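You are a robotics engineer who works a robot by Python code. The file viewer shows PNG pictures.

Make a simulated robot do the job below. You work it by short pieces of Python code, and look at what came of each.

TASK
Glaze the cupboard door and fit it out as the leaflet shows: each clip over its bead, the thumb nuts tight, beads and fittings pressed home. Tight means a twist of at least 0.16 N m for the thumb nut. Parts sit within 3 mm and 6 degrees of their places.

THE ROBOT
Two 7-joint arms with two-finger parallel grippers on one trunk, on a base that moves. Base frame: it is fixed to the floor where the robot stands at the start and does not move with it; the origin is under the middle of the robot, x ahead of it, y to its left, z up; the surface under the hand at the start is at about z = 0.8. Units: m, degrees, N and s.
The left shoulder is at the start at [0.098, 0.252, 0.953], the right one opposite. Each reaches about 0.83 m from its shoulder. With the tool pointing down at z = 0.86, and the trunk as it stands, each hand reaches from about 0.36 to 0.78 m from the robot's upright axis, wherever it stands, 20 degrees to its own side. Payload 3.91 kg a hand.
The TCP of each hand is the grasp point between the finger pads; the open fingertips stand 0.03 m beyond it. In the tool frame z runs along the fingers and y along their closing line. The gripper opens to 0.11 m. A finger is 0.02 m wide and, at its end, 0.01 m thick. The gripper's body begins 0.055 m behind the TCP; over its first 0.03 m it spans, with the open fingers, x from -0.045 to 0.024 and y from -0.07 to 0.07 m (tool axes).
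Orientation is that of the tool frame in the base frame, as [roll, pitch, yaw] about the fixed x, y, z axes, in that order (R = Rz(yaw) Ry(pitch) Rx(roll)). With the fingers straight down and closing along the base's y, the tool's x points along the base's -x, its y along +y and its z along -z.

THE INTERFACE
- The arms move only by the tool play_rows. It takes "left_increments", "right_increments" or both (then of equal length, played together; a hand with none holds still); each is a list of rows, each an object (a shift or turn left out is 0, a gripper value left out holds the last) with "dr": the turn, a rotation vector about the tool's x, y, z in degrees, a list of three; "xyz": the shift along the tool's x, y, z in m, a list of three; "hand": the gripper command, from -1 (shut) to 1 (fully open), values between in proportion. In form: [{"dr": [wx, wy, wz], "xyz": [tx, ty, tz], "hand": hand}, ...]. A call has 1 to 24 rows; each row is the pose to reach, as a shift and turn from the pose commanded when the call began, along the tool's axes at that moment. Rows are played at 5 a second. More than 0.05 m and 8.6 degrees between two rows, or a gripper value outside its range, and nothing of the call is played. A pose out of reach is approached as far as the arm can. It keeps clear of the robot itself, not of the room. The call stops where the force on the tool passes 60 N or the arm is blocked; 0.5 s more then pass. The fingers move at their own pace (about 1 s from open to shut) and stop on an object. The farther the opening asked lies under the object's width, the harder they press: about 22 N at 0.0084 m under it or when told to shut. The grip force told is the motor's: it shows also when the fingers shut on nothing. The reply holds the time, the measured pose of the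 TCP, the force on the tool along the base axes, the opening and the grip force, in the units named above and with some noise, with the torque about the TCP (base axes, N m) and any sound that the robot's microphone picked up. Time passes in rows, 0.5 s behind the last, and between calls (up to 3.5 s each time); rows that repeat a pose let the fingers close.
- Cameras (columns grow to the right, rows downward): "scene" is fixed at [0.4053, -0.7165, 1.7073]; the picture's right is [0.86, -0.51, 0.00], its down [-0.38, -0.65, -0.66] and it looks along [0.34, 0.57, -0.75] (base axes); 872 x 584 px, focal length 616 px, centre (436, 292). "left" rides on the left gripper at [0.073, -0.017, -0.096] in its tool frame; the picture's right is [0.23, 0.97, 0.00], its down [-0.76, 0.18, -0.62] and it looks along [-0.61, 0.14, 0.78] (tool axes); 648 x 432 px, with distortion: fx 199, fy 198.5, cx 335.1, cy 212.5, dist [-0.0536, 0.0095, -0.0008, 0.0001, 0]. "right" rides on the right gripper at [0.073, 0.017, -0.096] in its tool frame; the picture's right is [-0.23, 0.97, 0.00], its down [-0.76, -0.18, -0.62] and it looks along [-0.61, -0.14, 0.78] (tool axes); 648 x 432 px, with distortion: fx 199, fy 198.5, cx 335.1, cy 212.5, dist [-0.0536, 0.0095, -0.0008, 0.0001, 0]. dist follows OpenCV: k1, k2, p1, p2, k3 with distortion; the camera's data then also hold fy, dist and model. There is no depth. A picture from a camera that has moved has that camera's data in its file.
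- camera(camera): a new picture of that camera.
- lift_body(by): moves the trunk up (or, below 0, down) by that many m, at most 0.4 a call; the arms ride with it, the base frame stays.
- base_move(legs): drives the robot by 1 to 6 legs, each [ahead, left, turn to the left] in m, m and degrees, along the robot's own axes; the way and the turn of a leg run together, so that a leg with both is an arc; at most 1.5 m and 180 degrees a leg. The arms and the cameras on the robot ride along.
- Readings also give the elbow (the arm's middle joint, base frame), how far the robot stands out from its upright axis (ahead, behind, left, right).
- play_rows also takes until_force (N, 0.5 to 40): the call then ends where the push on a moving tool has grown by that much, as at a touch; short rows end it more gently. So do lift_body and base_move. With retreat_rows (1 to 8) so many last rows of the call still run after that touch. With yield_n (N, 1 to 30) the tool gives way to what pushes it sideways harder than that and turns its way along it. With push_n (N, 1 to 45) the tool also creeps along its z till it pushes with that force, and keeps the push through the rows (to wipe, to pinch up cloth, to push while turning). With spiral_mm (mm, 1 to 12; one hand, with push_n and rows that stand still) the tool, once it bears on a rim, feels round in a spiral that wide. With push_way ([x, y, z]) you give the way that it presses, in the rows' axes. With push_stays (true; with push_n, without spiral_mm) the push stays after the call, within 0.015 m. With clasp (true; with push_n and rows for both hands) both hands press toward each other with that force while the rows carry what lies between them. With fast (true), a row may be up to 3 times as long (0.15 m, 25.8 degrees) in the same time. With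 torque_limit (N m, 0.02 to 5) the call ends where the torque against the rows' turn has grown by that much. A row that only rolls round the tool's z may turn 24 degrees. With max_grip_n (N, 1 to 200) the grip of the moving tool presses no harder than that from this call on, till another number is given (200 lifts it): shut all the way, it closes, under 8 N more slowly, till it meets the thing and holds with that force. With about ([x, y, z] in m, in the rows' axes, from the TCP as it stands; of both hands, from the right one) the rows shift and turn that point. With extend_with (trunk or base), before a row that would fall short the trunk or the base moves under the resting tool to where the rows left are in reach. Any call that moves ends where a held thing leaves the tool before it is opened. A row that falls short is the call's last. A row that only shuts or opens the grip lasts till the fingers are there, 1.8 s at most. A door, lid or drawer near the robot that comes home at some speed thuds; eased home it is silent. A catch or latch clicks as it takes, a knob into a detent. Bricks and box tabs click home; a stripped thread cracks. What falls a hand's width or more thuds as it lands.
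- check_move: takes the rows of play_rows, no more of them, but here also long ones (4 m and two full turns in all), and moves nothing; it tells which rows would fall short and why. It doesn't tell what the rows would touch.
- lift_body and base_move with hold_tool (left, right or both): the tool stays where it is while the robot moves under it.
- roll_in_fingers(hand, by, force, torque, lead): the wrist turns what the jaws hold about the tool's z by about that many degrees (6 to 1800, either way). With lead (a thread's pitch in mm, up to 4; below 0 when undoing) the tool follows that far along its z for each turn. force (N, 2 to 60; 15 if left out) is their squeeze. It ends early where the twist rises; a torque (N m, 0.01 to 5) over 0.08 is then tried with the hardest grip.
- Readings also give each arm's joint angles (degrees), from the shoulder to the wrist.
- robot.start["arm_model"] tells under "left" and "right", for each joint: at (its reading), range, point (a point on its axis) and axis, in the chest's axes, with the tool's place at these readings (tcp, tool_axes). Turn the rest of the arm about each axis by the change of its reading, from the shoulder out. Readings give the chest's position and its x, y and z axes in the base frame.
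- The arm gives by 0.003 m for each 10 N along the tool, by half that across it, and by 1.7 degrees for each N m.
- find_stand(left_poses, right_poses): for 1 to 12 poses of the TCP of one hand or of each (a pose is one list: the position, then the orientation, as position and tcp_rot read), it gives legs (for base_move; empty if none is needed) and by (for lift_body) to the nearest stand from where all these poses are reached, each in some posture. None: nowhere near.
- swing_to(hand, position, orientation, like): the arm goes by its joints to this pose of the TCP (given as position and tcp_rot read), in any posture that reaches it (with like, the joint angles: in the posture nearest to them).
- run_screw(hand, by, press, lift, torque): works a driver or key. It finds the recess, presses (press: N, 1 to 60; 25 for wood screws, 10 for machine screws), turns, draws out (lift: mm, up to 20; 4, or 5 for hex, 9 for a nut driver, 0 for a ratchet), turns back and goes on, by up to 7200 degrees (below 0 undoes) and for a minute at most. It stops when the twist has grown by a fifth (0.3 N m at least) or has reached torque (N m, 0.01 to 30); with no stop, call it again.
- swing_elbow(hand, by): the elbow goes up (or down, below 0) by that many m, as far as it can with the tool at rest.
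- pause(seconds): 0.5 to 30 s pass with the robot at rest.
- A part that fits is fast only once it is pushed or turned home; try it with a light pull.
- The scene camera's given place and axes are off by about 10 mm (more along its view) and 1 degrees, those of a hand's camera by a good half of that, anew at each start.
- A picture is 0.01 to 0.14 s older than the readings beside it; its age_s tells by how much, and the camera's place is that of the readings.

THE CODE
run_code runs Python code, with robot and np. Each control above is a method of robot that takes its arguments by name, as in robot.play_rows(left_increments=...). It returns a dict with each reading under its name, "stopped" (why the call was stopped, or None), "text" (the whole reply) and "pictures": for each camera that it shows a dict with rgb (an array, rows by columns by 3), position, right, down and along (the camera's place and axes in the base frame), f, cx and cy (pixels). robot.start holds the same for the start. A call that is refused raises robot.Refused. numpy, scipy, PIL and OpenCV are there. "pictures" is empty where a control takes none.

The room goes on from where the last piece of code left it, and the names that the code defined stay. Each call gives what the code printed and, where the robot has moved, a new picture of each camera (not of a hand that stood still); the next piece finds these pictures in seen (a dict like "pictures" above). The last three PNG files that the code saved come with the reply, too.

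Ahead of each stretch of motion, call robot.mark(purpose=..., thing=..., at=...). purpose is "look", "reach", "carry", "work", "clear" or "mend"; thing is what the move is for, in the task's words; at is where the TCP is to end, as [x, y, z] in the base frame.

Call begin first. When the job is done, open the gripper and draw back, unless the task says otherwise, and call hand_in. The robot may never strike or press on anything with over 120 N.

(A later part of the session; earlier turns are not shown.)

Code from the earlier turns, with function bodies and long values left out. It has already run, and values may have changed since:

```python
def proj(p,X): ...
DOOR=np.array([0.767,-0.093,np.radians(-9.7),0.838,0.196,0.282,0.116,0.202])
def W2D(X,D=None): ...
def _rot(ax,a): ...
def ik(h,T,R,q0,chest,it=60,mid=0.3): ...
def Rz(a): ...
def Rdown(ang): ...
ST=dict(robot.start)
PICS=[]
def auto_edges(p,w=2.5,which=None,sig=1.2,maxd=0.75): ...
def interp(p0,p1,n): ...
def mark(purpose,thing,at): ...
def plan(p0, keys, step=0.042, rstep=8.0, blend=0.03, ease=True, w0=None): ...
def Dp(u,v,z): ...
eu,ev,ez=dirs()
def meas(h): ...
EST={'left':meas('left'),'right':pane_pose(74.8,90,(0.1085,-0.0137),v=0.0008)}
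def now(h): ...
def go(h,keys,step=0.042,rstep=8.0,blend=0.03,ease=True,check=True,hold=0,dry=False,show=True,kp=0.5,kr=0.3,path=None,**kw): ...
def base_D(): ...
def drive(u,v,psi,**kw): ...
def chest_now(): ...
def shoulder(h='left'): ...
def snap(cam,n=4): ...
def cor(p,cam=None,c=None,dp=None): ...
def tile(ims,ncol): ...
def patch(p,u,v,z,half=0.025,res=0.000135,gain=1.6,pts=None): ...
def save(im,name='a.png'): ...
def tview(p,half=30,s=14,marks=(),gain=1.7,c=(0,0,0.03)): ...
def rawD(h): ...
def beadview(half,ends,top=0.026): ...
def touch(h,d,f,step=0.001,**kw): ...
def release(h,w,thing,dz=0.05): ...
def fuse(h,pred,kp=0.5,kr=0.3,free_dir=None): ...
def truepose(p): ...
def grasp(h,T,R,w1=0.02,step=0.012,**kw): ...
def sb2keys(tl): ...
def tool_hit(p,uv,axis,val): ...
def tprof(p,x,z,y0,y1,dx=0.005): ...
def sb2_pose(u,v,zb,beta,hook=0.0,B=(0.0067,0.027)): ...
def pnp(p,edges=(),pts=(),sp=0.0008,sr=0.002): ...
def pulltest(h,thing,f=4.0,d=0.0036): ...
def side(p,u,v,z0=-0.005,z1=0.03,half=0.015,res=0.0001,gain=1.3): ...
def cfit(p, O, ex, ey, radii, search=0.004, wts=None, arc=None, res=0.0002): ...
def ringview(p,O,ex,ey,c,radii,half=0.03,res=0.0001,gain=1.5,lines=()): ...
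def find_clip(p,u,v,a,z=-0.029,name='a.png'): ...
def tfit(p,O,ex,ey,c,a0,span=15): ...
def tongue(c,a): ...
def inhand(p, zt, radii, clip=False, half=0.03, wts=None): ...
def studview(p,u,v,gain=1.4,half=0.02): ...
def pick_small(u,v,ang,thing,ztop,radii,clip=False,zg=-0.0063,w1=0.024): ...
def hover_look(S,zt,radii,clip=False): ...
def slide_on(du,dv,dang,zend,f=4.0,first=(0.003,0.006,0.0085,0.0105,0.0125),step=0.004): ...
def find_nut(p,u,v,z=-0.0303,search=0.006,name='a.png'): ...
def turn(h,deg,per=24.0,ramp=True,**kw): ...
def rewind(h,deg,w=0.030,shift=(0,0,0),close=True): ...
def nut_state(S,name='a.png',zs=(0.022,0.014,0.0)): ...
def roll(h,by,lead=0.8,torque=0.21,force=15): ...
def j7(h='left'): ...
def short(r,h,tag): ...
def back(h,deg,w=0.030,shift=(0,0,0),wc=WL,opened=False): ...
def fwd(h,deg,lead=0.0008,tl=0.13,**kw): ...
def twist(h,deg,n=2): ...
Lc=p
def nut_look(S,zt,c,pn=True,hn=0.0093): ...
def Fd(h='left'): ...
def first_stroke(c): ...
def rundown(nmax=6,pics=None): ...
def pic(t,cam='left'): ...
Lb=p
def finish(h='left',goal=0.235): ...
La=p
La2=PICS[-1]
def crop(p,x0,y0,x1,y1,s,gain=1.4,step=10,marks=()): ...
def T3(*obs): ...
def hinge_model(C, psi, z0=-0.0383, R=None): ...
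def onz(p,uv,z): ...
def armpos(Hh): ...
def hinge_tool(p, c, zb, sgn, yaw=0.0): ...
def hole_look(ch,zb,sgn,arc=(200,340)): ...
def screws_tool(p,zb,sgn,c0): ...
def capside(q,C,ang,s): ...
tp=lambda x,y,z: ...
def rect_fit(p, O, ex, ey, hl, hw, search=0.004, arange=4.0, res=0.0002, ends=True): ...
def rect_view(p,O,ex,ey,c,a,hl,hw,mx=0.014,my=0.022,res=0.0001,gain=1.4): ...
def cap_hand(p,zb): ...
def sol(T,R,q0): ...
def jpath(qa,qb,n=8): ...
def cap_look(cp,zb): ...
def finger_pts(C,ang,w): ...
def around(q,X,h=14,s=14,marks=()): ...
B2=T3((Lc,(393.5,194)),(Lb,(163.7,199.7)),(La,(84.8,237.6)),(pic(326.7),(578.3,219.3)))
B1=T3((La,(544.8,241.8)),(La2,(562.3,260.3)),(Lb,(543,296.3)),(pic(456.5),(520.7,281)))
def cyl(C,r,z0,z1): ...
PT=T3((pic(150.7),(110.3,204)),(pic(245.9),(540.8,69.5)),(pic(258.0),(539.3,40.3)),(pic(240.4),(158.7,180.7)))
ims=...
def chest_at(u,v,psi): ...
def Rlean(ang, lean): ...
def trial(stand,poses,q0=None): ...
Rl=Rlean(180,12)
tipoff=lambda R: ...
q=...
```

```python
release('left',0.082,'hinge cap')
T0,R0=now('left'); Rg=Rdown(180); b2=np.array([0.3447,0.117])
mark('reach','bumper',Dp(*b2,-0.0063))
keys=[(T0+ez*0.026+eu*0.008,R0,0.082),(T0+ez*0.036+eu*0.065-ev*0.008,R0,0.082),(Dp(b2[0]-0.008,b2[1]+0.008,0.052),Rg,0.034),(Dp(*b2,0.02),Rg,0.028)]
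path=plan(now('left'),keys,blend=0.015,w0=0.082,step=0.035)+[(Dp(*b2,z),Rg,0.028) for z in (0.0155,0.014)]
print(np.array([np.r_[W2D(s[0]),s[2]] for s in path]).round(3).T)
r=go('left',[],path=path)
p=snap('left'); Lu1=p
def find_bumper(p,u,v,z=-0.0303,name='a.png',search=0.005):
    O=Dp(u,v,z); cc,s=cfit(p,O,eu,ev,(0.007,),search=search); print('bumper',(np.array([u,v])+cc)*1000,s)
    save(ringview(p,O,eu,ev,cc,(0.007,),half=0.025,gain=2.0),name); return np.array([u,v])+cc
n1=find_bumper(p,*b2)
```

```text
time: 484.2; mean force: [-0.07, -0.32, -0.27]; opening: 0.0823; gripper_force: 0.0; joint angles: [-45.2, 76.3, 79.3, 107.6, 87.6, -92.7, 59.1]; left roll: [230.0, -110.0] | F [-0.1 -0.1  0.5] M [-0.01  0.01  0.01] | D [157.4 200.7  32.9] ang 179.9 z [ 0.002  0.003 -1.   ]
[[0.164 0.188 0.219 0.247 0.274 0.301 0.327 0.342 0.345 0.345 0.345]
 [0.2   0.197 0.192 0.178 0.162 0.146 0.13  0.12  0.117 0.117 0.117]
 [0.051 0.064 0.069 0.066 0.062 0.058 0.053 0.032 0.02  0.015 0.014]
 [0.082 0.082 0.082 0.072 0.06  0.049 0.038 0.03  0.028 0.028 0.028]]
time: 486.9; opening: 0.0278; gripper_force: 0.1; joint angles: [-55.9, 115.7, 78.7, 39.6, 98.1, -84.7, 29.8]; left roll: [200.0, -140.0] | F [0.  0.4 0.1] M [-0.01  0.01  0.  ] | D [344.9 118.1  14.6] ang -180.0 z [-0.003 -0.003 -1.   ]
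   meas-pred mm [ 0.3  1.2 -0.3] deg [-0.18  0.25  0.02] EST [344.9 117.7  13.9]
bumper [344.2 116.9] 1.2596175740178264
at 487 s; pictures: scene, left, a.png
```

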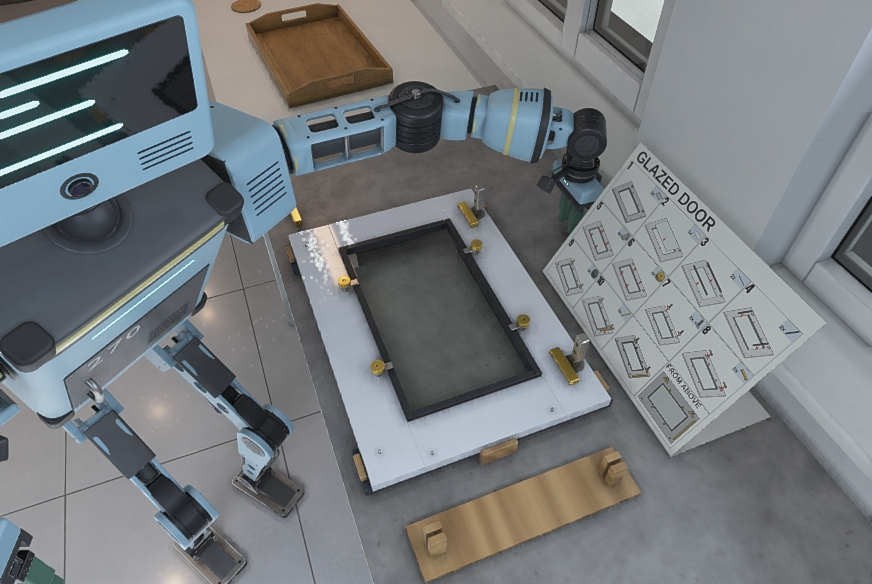

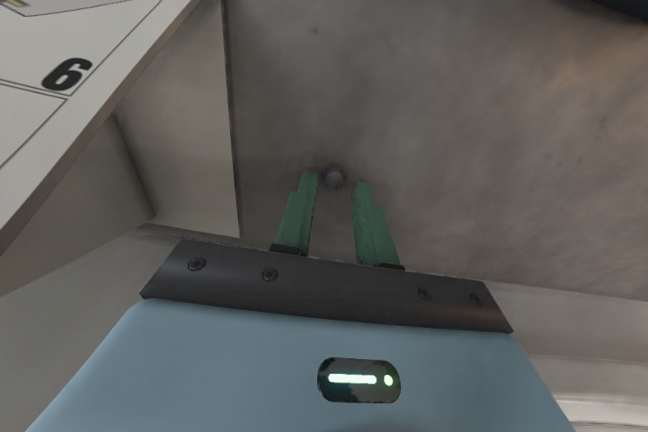

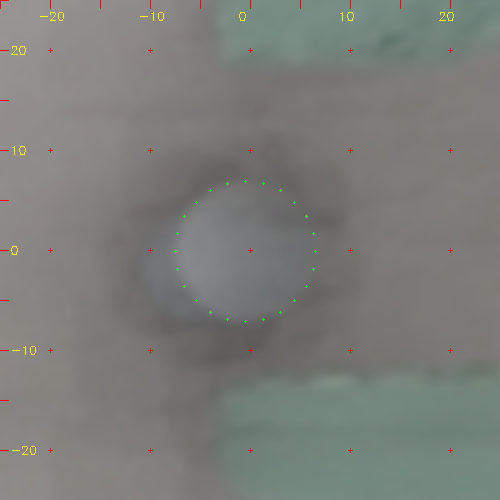

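```python
c,zt,im=pick_small(n1[0],n1[1]+0.0002,180,'bumper',-0.0303,(0.007,),False,w1=0.024,zg=-0.0064)
p=PICS[-1]; T,R=p['tcp']
save(ringview(p,T+R[:,2]*zt,-R[:,1],-R[:,0],np.array([-c[1],-c[0]]),(0.007,),half=0.02,res=0.00006,gain=2.2)); print(c,zt)
```

```text
time: 488.3; opening: 0.0132; gripper_force: 22.1; joint angles: [-55.5, 116.7, 71.3, 38.8, 104.0, -80.7, 29.2]; left roll: [200.0, -140.0] | F [0.2 0.2 0.4] M [-0.02  0.03  0.02] | D [343.9 117.1  -6.9] ang -180.0 z [-0.003 -0.003 -1.   ]
   meas-pred mm [ 0.2 -0.7 -0.9] deg [-0.27  0.22 -0.05] EST [344.3 116.7  -6.9]
in hand x 0.10 y 0.50 tongue None score 1.44
[0.0001 0.0005] 0.02323140746596109
at 488 s; pictures: scene, left, a.png
```

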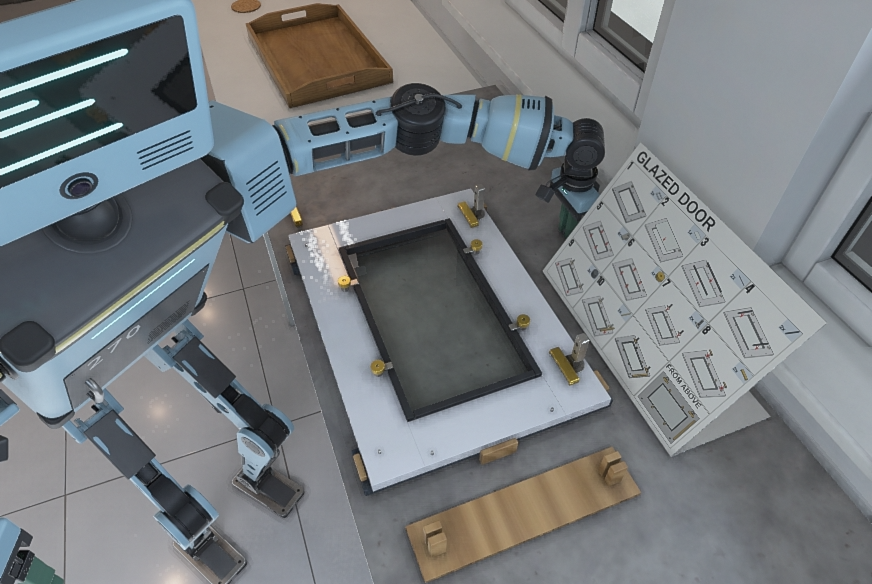

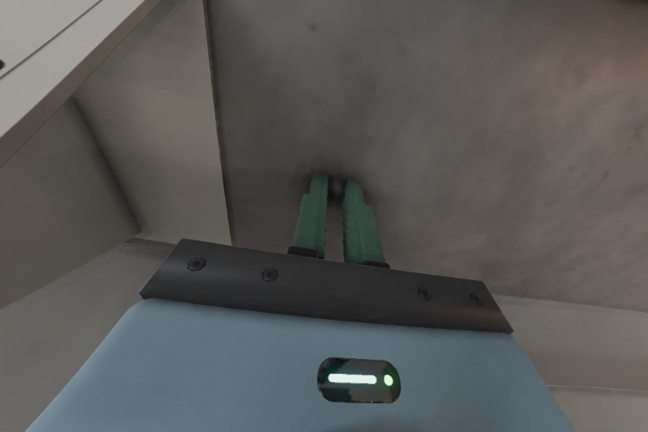

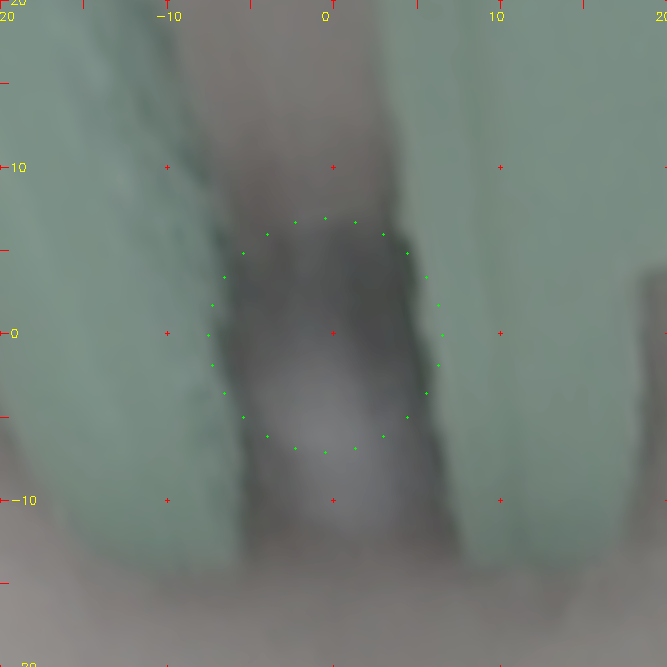

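```python
PINL=(-0.1722,0.2352); mark('carry','bumper',Dp(*PINL,zt+0.008))
T0,R0=now('left'); Rp=Rdown(160)
keys=[(T0+ez*0.045-eu*0.008,R0),(Dp(0.26,0.108,0.082),Rdown(178)),(Dp(-0.172,-0.095,0.075),Rp)]
r=go('left',keys,blend=0.025)
Lride=snap('left')
r=drive(-0.524,0.47,-55); print(shoulder(),ST['left_opening'])
p=snap('left')
try:
    e=auto_edges(p,w=5,which=['AB','BC','CD','DA']); Tt,Rt=pnp(p,e)
except Exception as ex_: print('pnp failed',ex_)
save(patch(p,*PINL,0.0,half=0.04,res=0.00012,pts=[PINL]))
```

```text
time: 492.0; opening: 0.0131; gripper_force: 21.9; joint angles: [-38.8, 138.9, 75.9, 128.4, 100.8, -80.3, 119.8]; left roll: [290.0, -50.0] | F [ 0.8 -0.6 -0.6] M [ 0.03 -0.04 -0.02] | D [-172.4  -95.3   74.2] ang 160.2 z [-0.     0.004 -1.   ]
   meas-pred mm [ 0.4  0.1 -1.8] deg [0.25 0.1  0.23] EST [-171.8  -95.    73.6]
['time: 494.6', 'trunk travel left (down, up): [-0.329, 0.185]', 'robot x, y, heading: [0.3364, 0.4457, -65.6]', 'stands out: [0.443, 0.311, 0.519, 0.625]', 'chest position: [0.3623, 0.3957, 1.0763]', 'chest axes: [[0.3507, -0.7721, -0.53], [0.9105, 0.4136, -0.0001], [0.2193, -0.4825, 0.848]]'] [ -0.521   0.461 -55.482] L [-175.4  226.3   73.9] [0.0, 0.7, 0.0]
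[-0.269  0.545  0.229] 0.0131
left BC 14 off -0.47 
left DA 16 off -0.34 
pnp: TCP [-175.5  225.9   73.5] was [-175.4  226.3   73.9] rot [ 0.01  0.02 -0.01] rms 0.13
at 495 s; pictures: scene, right, left, a.png
```

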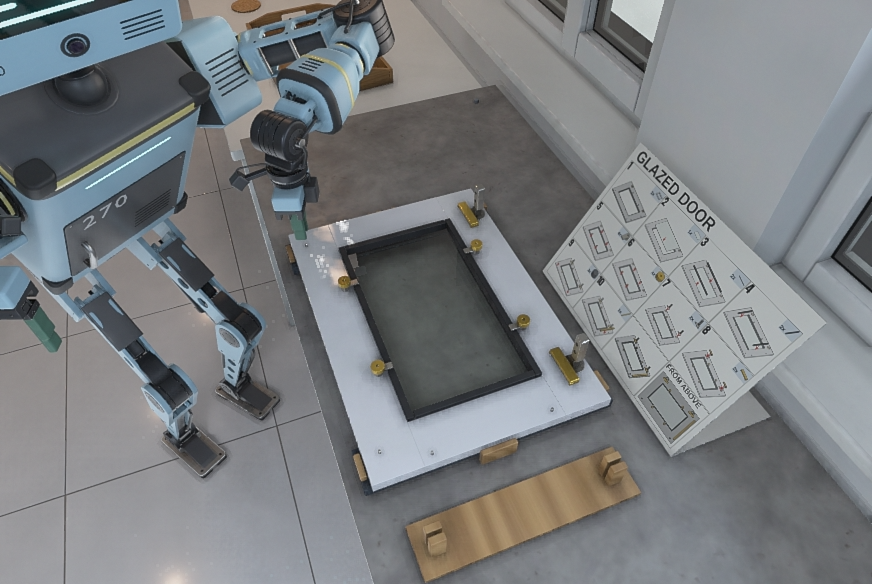

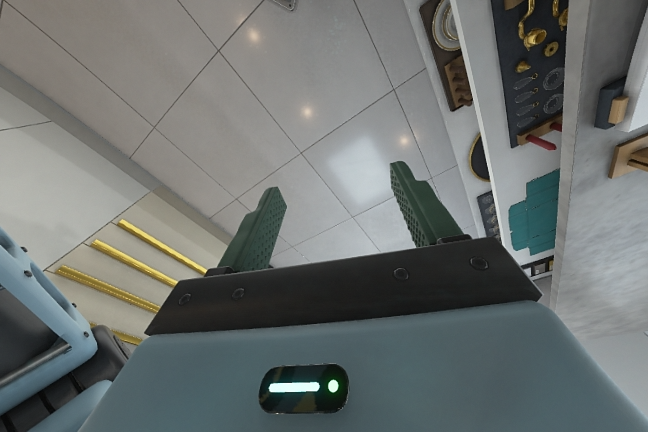

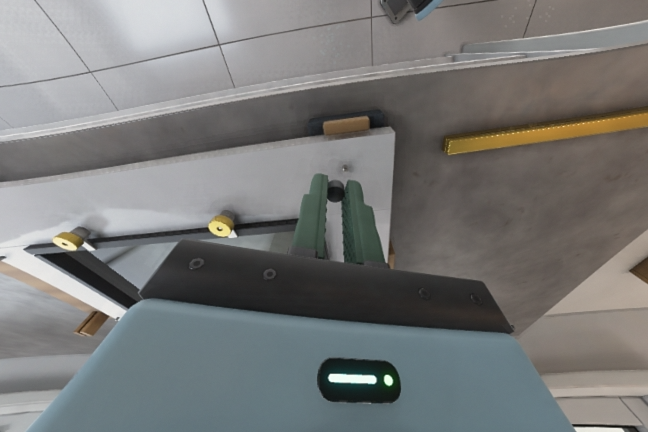

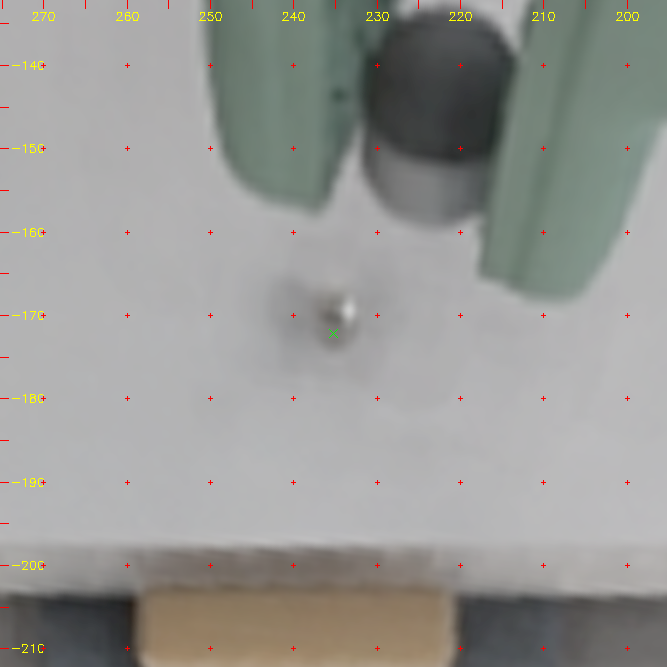

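```python
c,im=inhand(p,zt,(0.007,)); EST['left']=(Tt,Rt)
PINL=(-0.1717,0.2351); zb=zt+0.008
Tp=Dp(*PINL,zb)-Rp@np.array([c[0],c[1],0])
path=plan(now('left'),[(Tp+ez*0.022,Rp)],step=0.012)+[(Tp+ez*d,Rp,None) for d in (0.019,0.017,0.016)]
r=go('left',[],path=path)
def pin_look(c,zt,hb=0.008,ax=None):
    p=snap('left'); Tt,Rt=p['tcp']
    try:
        e=auto_edges(p,w=3.5,which=['AB','BC','CD','DA']); Tt,Rt=pnp(p,e)
    except Exception as ex_: print('pnp failed',ex_)
    p['tcp']=(Tt,Rt); ax=np.array([0,0,1.]) if ax is None else ax
    top=Tt+Rt@np.array([c[0],c[1],zt]); H=W2D(top+Rt@ax*hb); print('bumper bottom',(H*1000).round(1))
    ex=-Rt[:,1]; ex=np.array([ex[0],ex[1],0]); ex/=np.linalg.norm(ex); ey=np.cross(ez,ex)
    print('picture right =',np.round([ex@eu,ex@ev],2),'up =',np.round([ey@eu,ey@ev],2))
    ims=[ringview(p,Dp(H[0],H[1],z),ex,ey,np.zeros(2),rr,half=0.015,res=0.00005,gain=1.6) for z,rr in ((H[2]+hb,(0.007,)),(H[2],(0.007,)),(0.0,(0.0025,)))]
    save(tile(ims,3)); return p,H,ex,ey
p,H,ex,ey=pin_look(c,zt); print('by door edges: du %.1f dv %.1f'%((PINL[0]-H[0])*1000,(PINL[1]-H[1])*1000))
```

```text
in hand x 0.20 y 0.00 tongue None score 2.42
time: 495.9; opening: 0.0131; gripper_force: 21.8; joint angles: [-40.7, 137.6, 72.8, 130.2, 96.6, -77.9, 120.4]; left roll: [290.0, -50.0] | F [-0.6 -0.4  0.1] M [-0.02  0.03 -0.01] | D [-171.6  236.3   47.1] ang 159.8 z [ 0.002  0.005 -1.   ]
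   meas-pred mm [-0.2  1.  -0.3] deg [ 0.29  0.05 -0.22] EST [-171.6  235.6   47.1]
left AB 13 off 0.21 wall
left BC 11 off -0.51 
left DA 13 off -1.61 
pnp: TCP [-171.2  235.2   46.5] was [-171.6  235.6   47.1] rot [ 0.12  0.01 -0.09] rms 0.24
bumper bottom [-171.4  235.4   15.3]
picture right = [-0.34 -0.94] up = [ 0.94 -0.34]
by door edges: du -0.3 dv -0.3
at 496 s; pictures: scene, left, a.png
```

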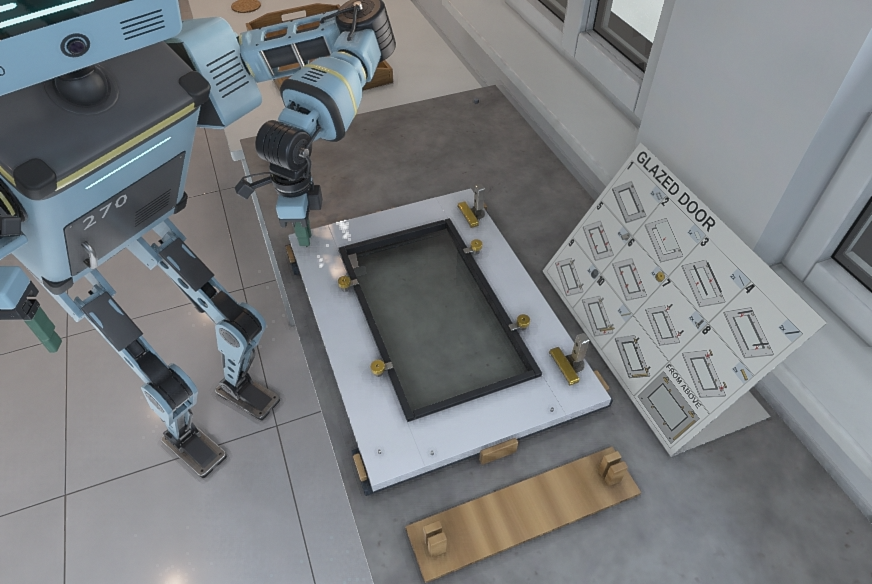

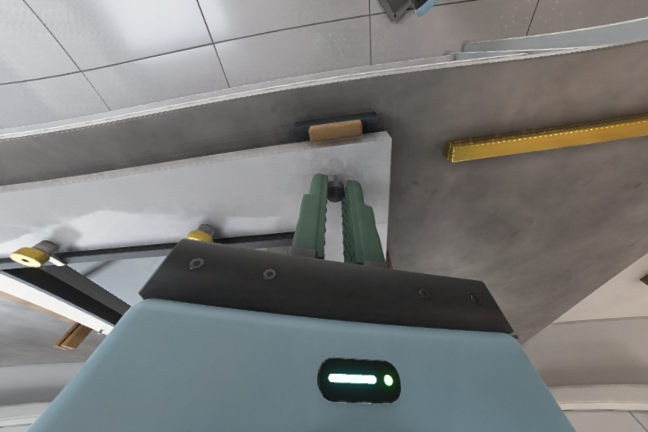

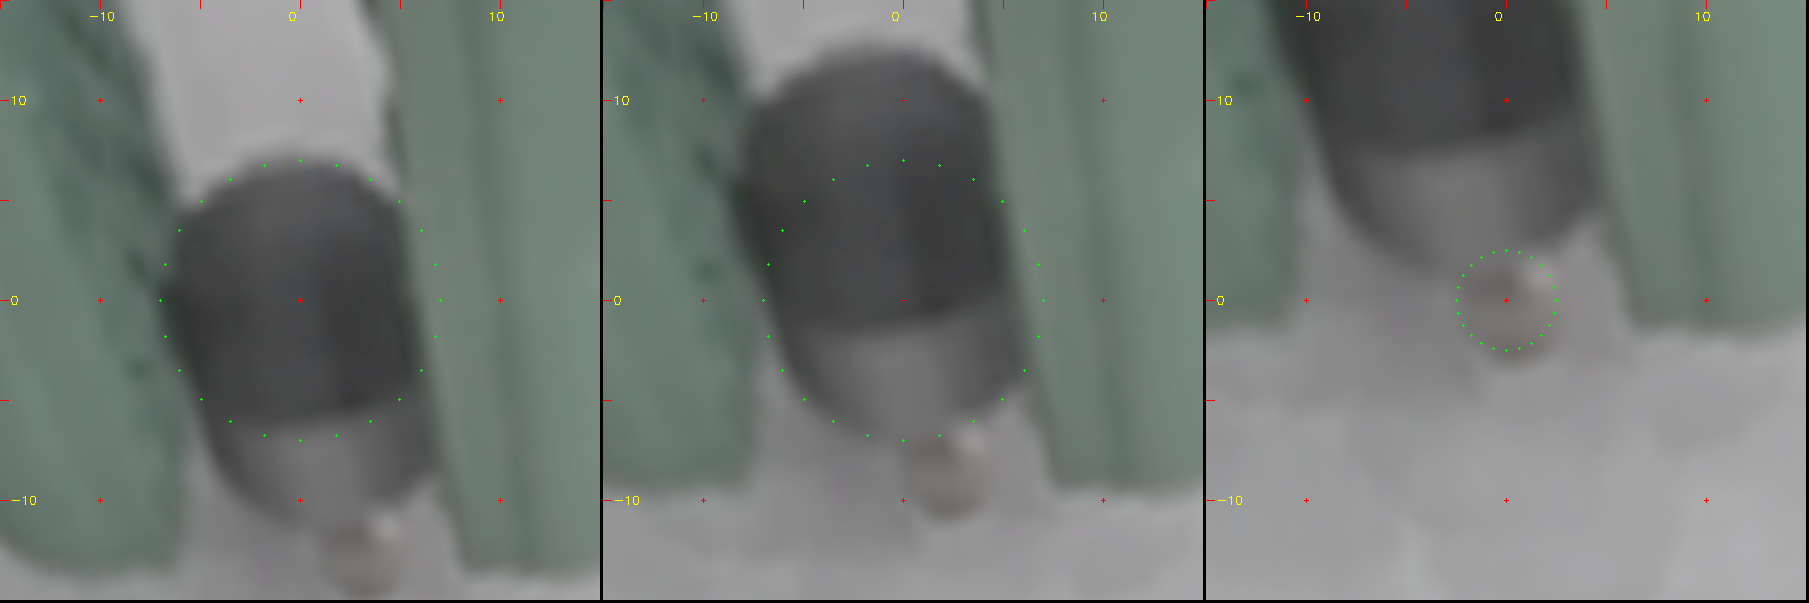

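```python
EST['left']=p['tcp']
r=slide_on(-0.0006,-0.0001,0.0,zb-0.006,f=6,first=(0.003,0.006,0.008,0.010),step=0.002)
p,H,ex,ey=pin_look(c,zt); print('by door edges: du %.1f dv %.1f'%((PINL[0]-H[0])*1000,(PINL[1]-H[1])*1000))
if 'snap' in r['text']: r=pulltest('left','bumper',f=3.0)
```

```text
time: 497.6; opening: 0.0131; gripper_force: 21.8; joint angles: [-41.3, 138.2, 71.8, 130.3, 95.3, -76.9, 121.0]; left roll: [290.0, -50.0]; stopped in row 6 (left hand): the force on the tool changed by as much as was asked; the commanded pose now lies on the row's line, as far along as the tool got | F [0.7 0.6 0.5] M [-0.    0.02 -0.05] | D [-173.9  235.3   40.4] ang 159.7 z [ 0.002  0.005 -1.   ]
   meas-pred mm [-2.  -0.2 -0. ] deg [ 0.06 -0.06 -0.1 ] EST [-171.8  235.1   39.1]
(array([-173.7,  234.6,   37.7]), array([-173.9,  235.3,   40.4]))
left AB 13 off 2.43 wall
left BC 10 off -0.87 
left DA 12 off -0.81 
pnp: TCP [-173.   234.6   38.3] was [-171.8  235.1   39.1] rot [ 0.04  0.06 -0.09] rms 0.19
bumper bottom [-173.3  234.8    7.1]
picture right = [-0.35 -0.94] up = [ 0.94 -0.35]
by door edges: du 1.6 dv 0.3
at 498 s; pictures: scene, left, a.png
```

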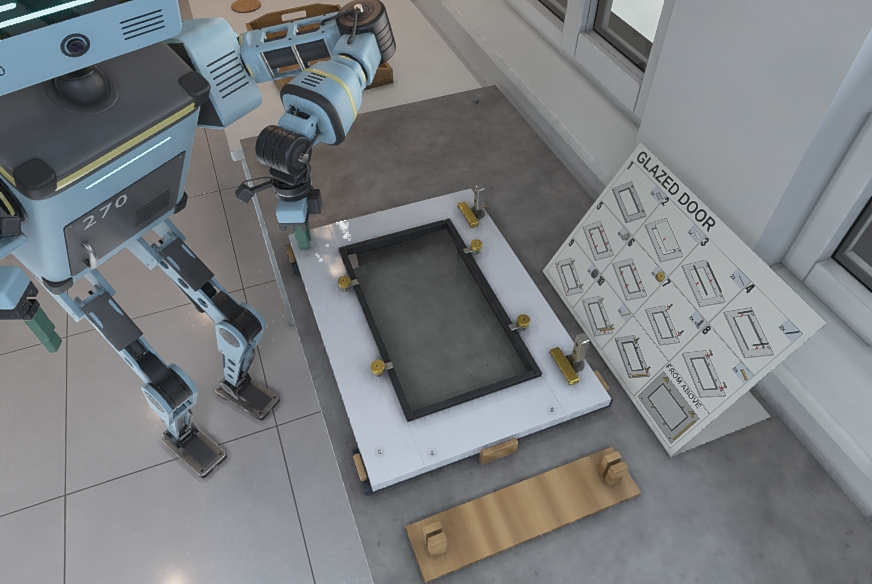

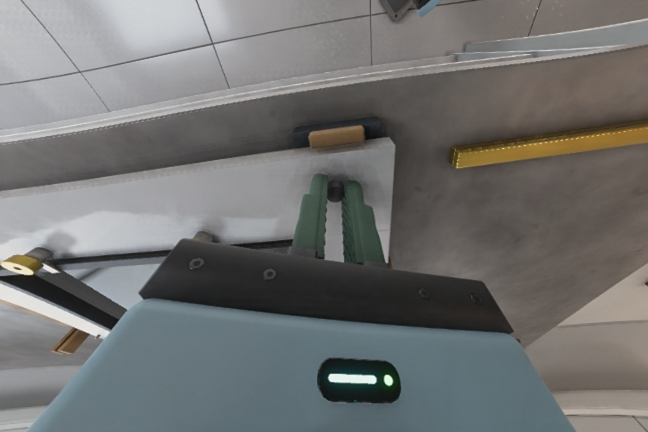

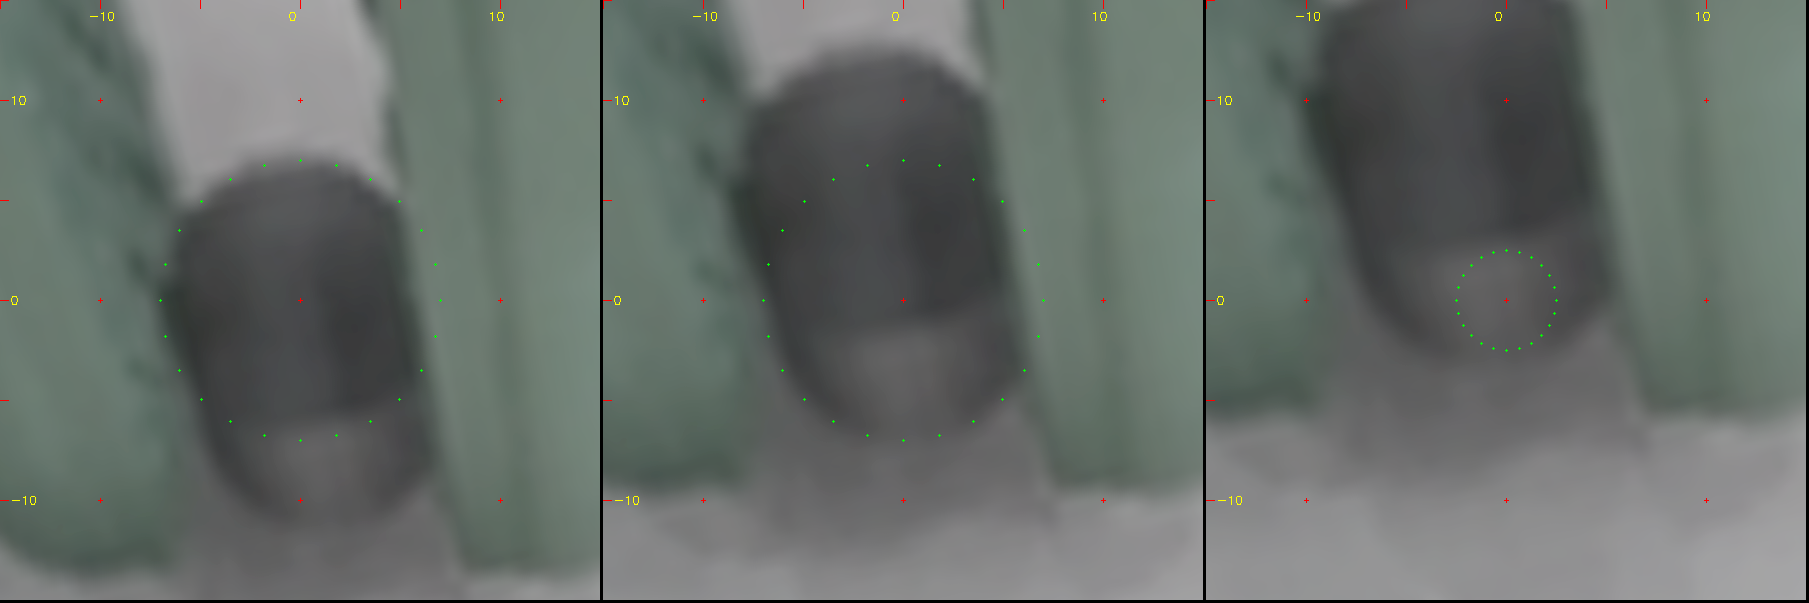

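```python
EST['left']=p['tcp']
r=slide_on(0.0015,0.0004,0.0,zb-0.006,f=6,first=(-0.0003,0.0003,0.0015,0.003),step=0.002)
p,H,ex,ey=pin_look(c,zt); print('by door edges: du %.1f dv %.1f'%((PINL[0]-H[0])*1000,(PINL[1]-H[1])*1000))
if 'snap' in r['text']: r=pulltest('left','bumper',f=3.0)
```

```text
time: 499.8; opening: 0.0131; gripper_force: 22.1; joint angles: [-41.7, 138.1, 70.8, 130.2, 94.3, -76.1, 120.9]; left roll: [290.0, -50.0]; heard: snap; stopped in row 8 (left hand): the force on the tool changed by as much as was asked; the commanded pose now lies on the row's line, as far along as the tool got | F [0.2 0.6 1.7] M [-0.05  0.01  0.02] | D [-172.   235.7   32.7] ang 159.8 z [ 0.001  0.003 -1.   ]
   meas-pred mm [-0.6  1.1  0. ] deg [-0.08 -0.06  0.06] EST [-171.5  235.    32.1]
(array([-172.3,  236.4,   31.6]), array([-172. ,  235.7,   32.7]))
left AB 13 off 0.3 wall
left BC 9 off -0.29 
left DA 11 off -0.48 
pnp: TCP [-171.6  234.8   31.9] was [-171.5  235.    32.1] rot [ 0.03  0.01 -0.01] rms 0.19
bumper bottom [-171.9  235.     0.7]
picture right = [-0.35 -0.94] up = [ 0.94 -0.35]
by door edges: du 0.2 dv 0.1
time: 500.9; opening: 0.0131; gripper_force: 22.0; joint angles: [-41.6, 138.0, 70.7, 130.1, 94.6, -76.1, 120.6]; left roll: [290.0, -50.0]; heard: pop; stopped in row 3 (left hand): the force on the tool changed by as much as was asked; the commanded pose now lies on the row's line, as far along as the tool got | F [-2.8  0.7  2.1] M [ 0.03  0.09 -0.02] | D [-171.1  235.5   32.9] ang 159.7 z [ 0.     0.006 -1.   ]
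   meas-pred mm [0.3 0.8 0. ] deg [ 0.07 -0.03 -0.05] EST [-171.5  235.    32.3]
pull: rose 0.2 mm
at 501 s; pictures: scene, left, a.png
```

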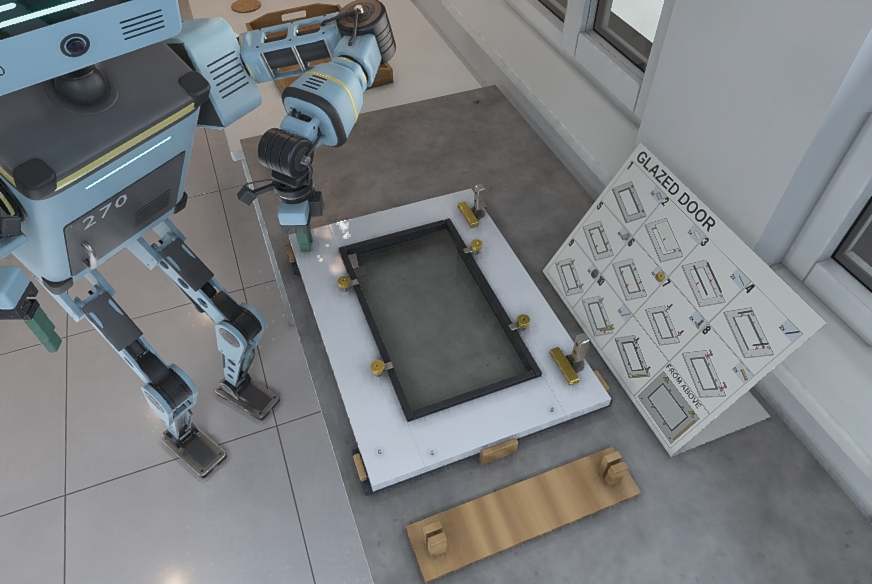

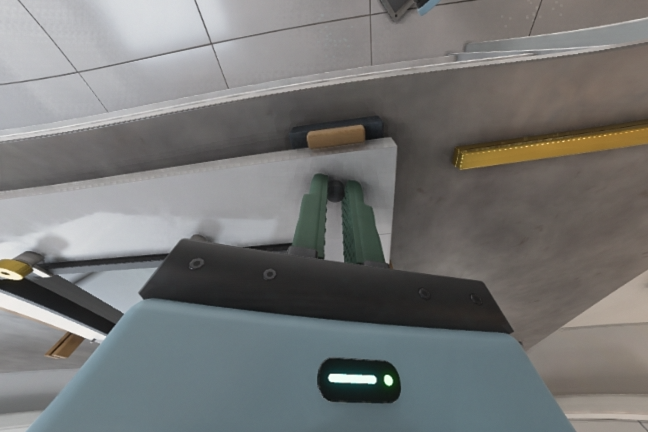

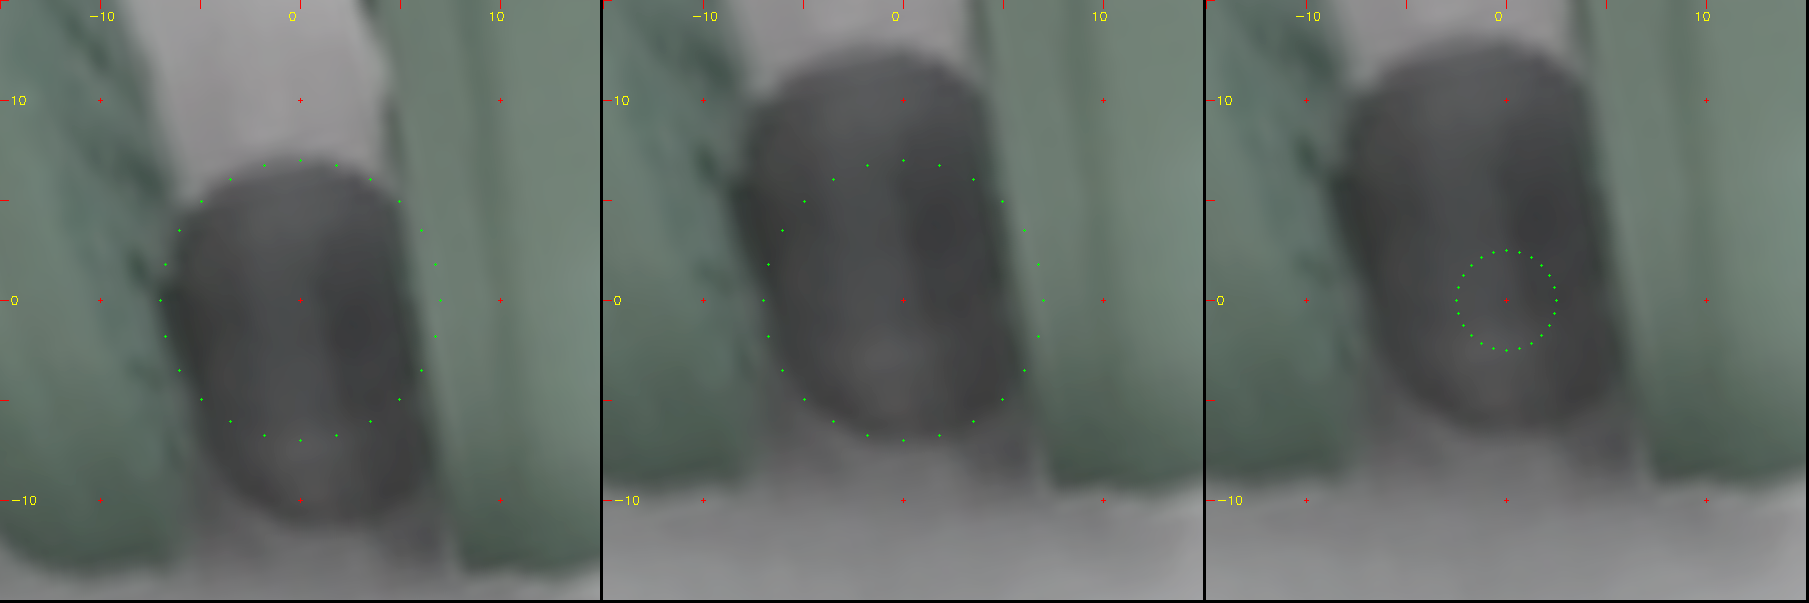

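```python
T0,R0=now('left'); mark('mend','bumper',T0)
r=go('left',[],path=[(T0+ez*d-eu*0.0003,R0,None) for d in (0.002,0.005,0.0075,0.0088,0.0092)],kp=0.0,kr=0.0); print(rawD('left'))
p,H,ex,ey=pin_look(c,zt); print('by door edges: du %.1f dv %.1f'%((PINL[0]-H[0])*1000,(PINL[1]-H[1])*1000))
```

```text
time: 502.0; opening: 0.0131; gripper_force: 22.1; joint angles: [-40.5, 138.0, 71.2, 130.1, 95.8, -76.6, 120.4]; left roll: [290.0, -50.0] | F [ 0.4 -0.5 -0.3] M [-0.02  0.03  0.04] | D [-172.5  234.4   41.2] ang 159.7 z [ 0.002  0.005 -1.   ]
   meas-pred mm [-0.1 -0.4 -0.5] deg [ 0.03 -0.13 -0.05] EST [-171.8  235.    41.5]
(array([-171.3,  234.9,   40.9]), array([-172.5,  234.4,   41.2]))
left AB 14 off -0.69 wall
left BC 10 off -0.82 
left DA 12 off -1.12 
pnp: TCP [-171.1  234.4   41. ] was [-171.8  235.    41.5] rot [ 0.07  0.   -0.  ] rms 0.2
bumper bottom [-171.3  234.6    9.8]
picture right = [-0.35 -0.94] up = [ 0.94 -0.35]
by door edges: du -0.4 dv 0.5
at 502 s; pictures: scene, left, a.png
```

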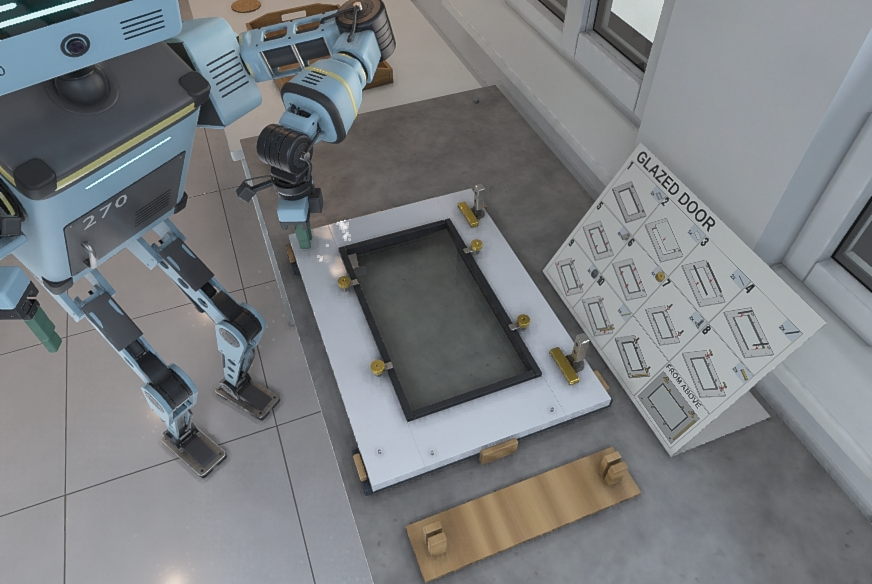

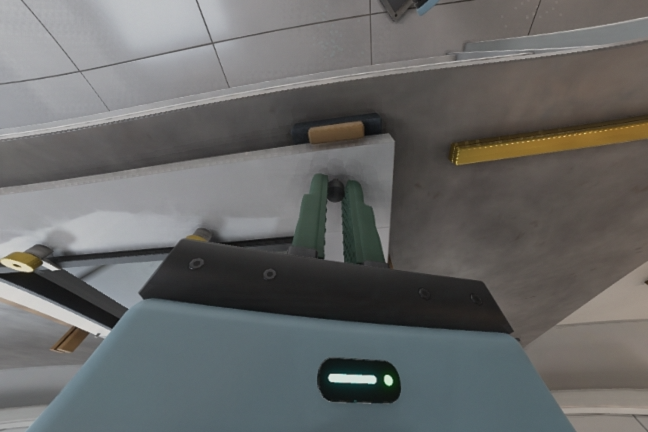

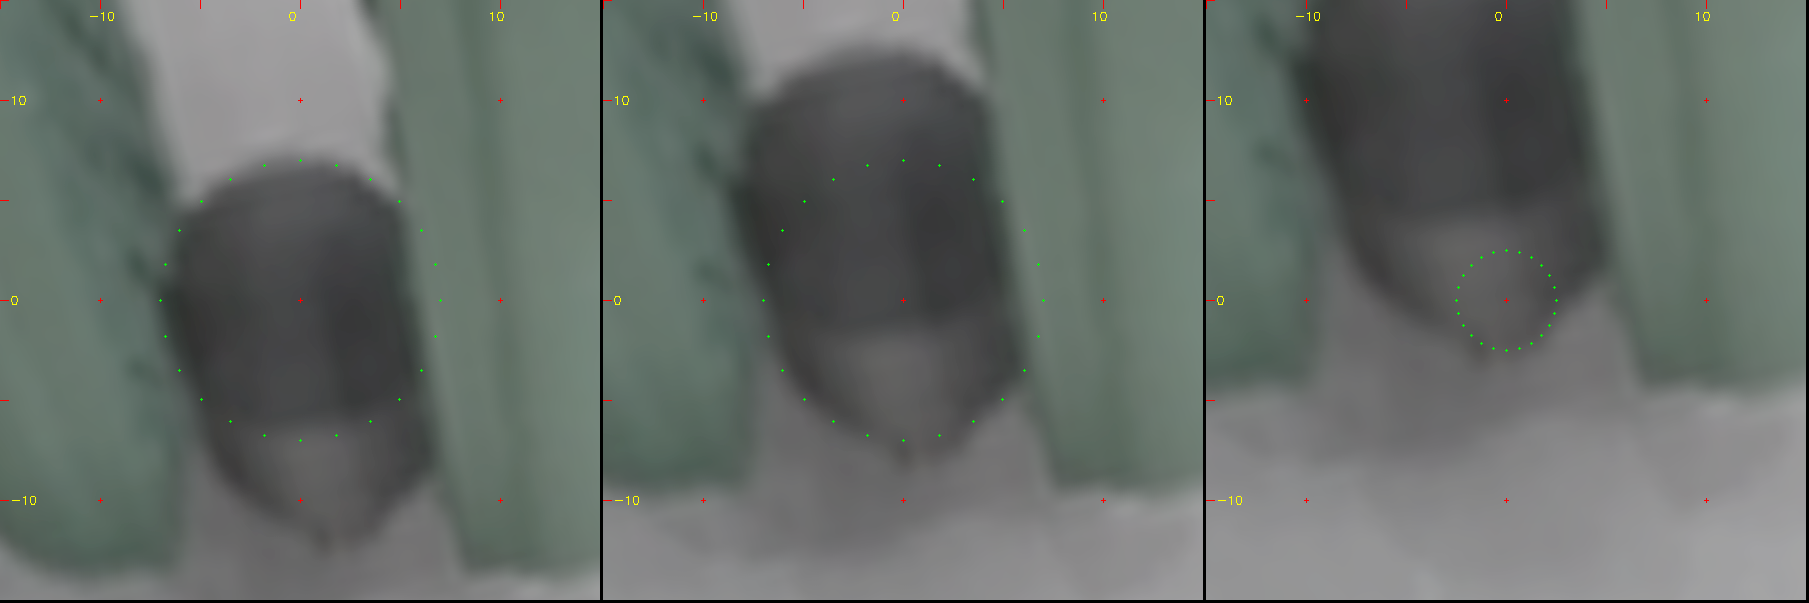

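```python
EST['left']=p['tcp']
r=slide_on(0.0,0.0004,0.0,zb-0.007,f=9,first=(0.002,0.004),step=0.002)
p,H,ex,ey=pin_look(c,zt); print('by door edges: du %.1f dv %.1f'%((PINL[0]-H[0])*1000,(PINL[1]-H[1])*1000))
print(Fd())
```

```text
time: 504.0; opening: 0.0131; gripper_force: 22.1; joint angles: [-41.0, 138.3, 70.0, 130.2, 94.5, -75.6, 120.9]; left roll: [290.0, -50.0]; heard: snap; stopped in row 7 (left hand): the force on the tool changed by as much as was asked; the commanded pose now lies on the row's line, as far along as the tool got | F [ 0.5 -0.4  1.7] M [-0.04  0.    0.02] | D [-172.6  235.5   32. ] ang 159.8 z [ 0.001  0.003 -1.   ]
   meas-pred mm [-0.9  1.   0.1] deg [-0.13 -0.15  0.04] EST [-171.1  234.8   31.6]
(array([-171.4,  236.2,   31.3]), array([-172.6,  235.5,   32. ]))
left AB 11 off 0.52 wall
left BC 9 off 0.08 
left DA 11 off 0.52 
pnp: TCP [-171.5  234.8   31.8] was [-171.1  234.8   31.6] rot [-0.03 -0.   -0.  ] rms 0.21
bumper bottom [-171.8  235.1    0.5]
picture right = [-0.35 -0.94] up = [ 0.94 -0.35]
by door edges: du 0.1 dv 0.0
[ 0.48161456 -0.42195666  1.7       ]
at 504 s; pictures: scene, left, a.png
```

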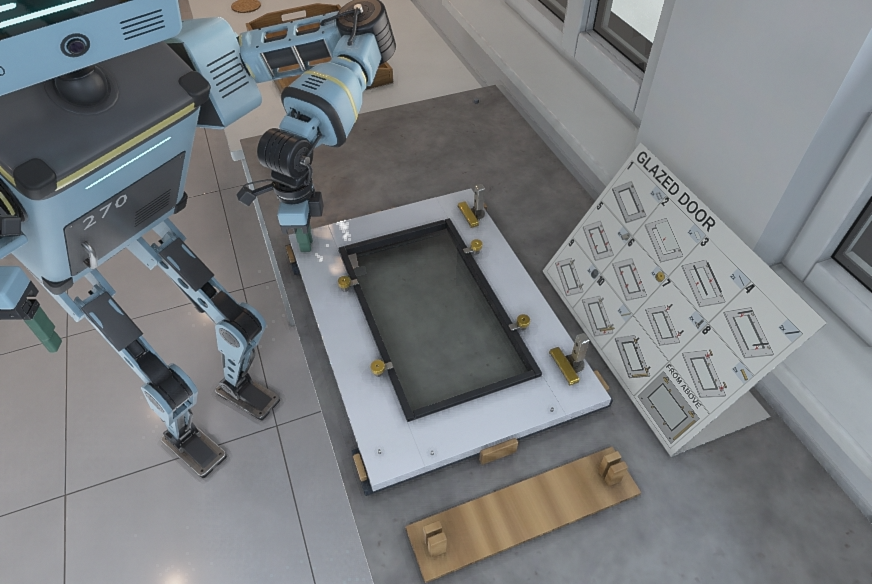

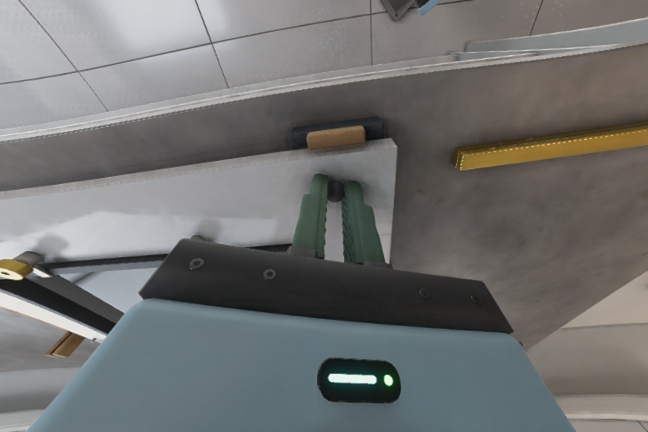

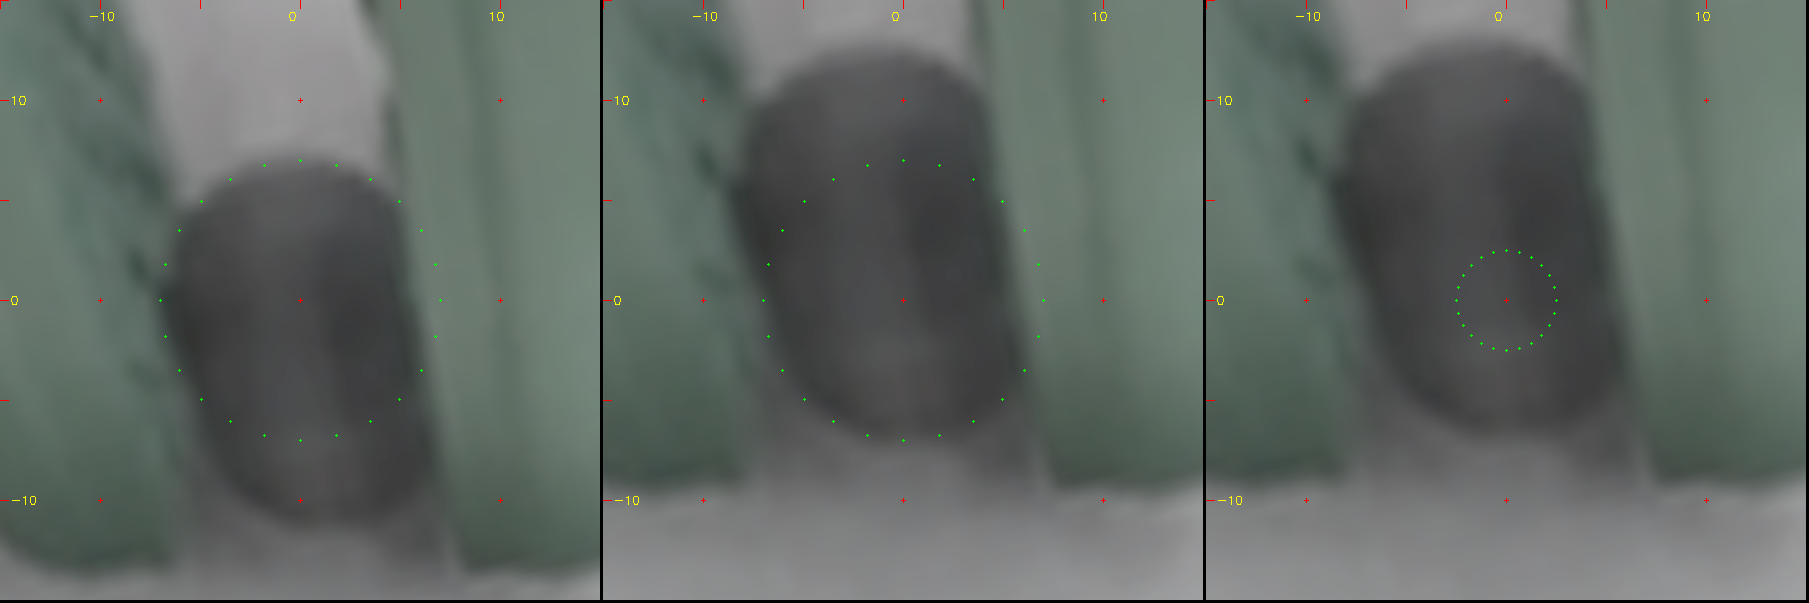

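```python
def gentle(h,thing,pull=1.2,k=2.1):
    T,R=now(h); mark('work',thing,T); z0=W2D(meas(h)[0])[2]; F0=ST[h+'_contact_force'][2]; d=float(np.clip((pull+F0)/k,0.4,1.7))/1000
    r=go(h,[],path=[(T+ez*d*f,R,None) for f in (0.4,0.75,1,1,1,1)],kp=0.0,kr=0.0,check=False); print('asked %.1f mm, rose %.1f mm'%(d*1000,(W2D(meas(h)[0])[2]-z0)*1000)); return r
r=gentle('left','bumper')
```

```text
time: 505.3; mean force: [-0.09, -0.06, -3.15]; opening: 0.0131; gripper_force: 21.9; joint angles: [-41.0, 138.3, 70.0, 130.3, 94.5, -75.5, 120.9]; left roll: [290.0, -50.0] | F [-0.2  0.6 -2.2] M [-0.06  0.03  0.  ] | D [-172.6  235.5   32. ] ang 159.8 z [ 0.001  0.003 -1.   ]
   meas-pred mm [-0.9  1.  -1.4] deg [-0.12 -0.13  0.04] EST [-171.1  234.8   33. ]
asked 1.4 mm, rose 0.0 mm
at 505 s; pictures: scene
```

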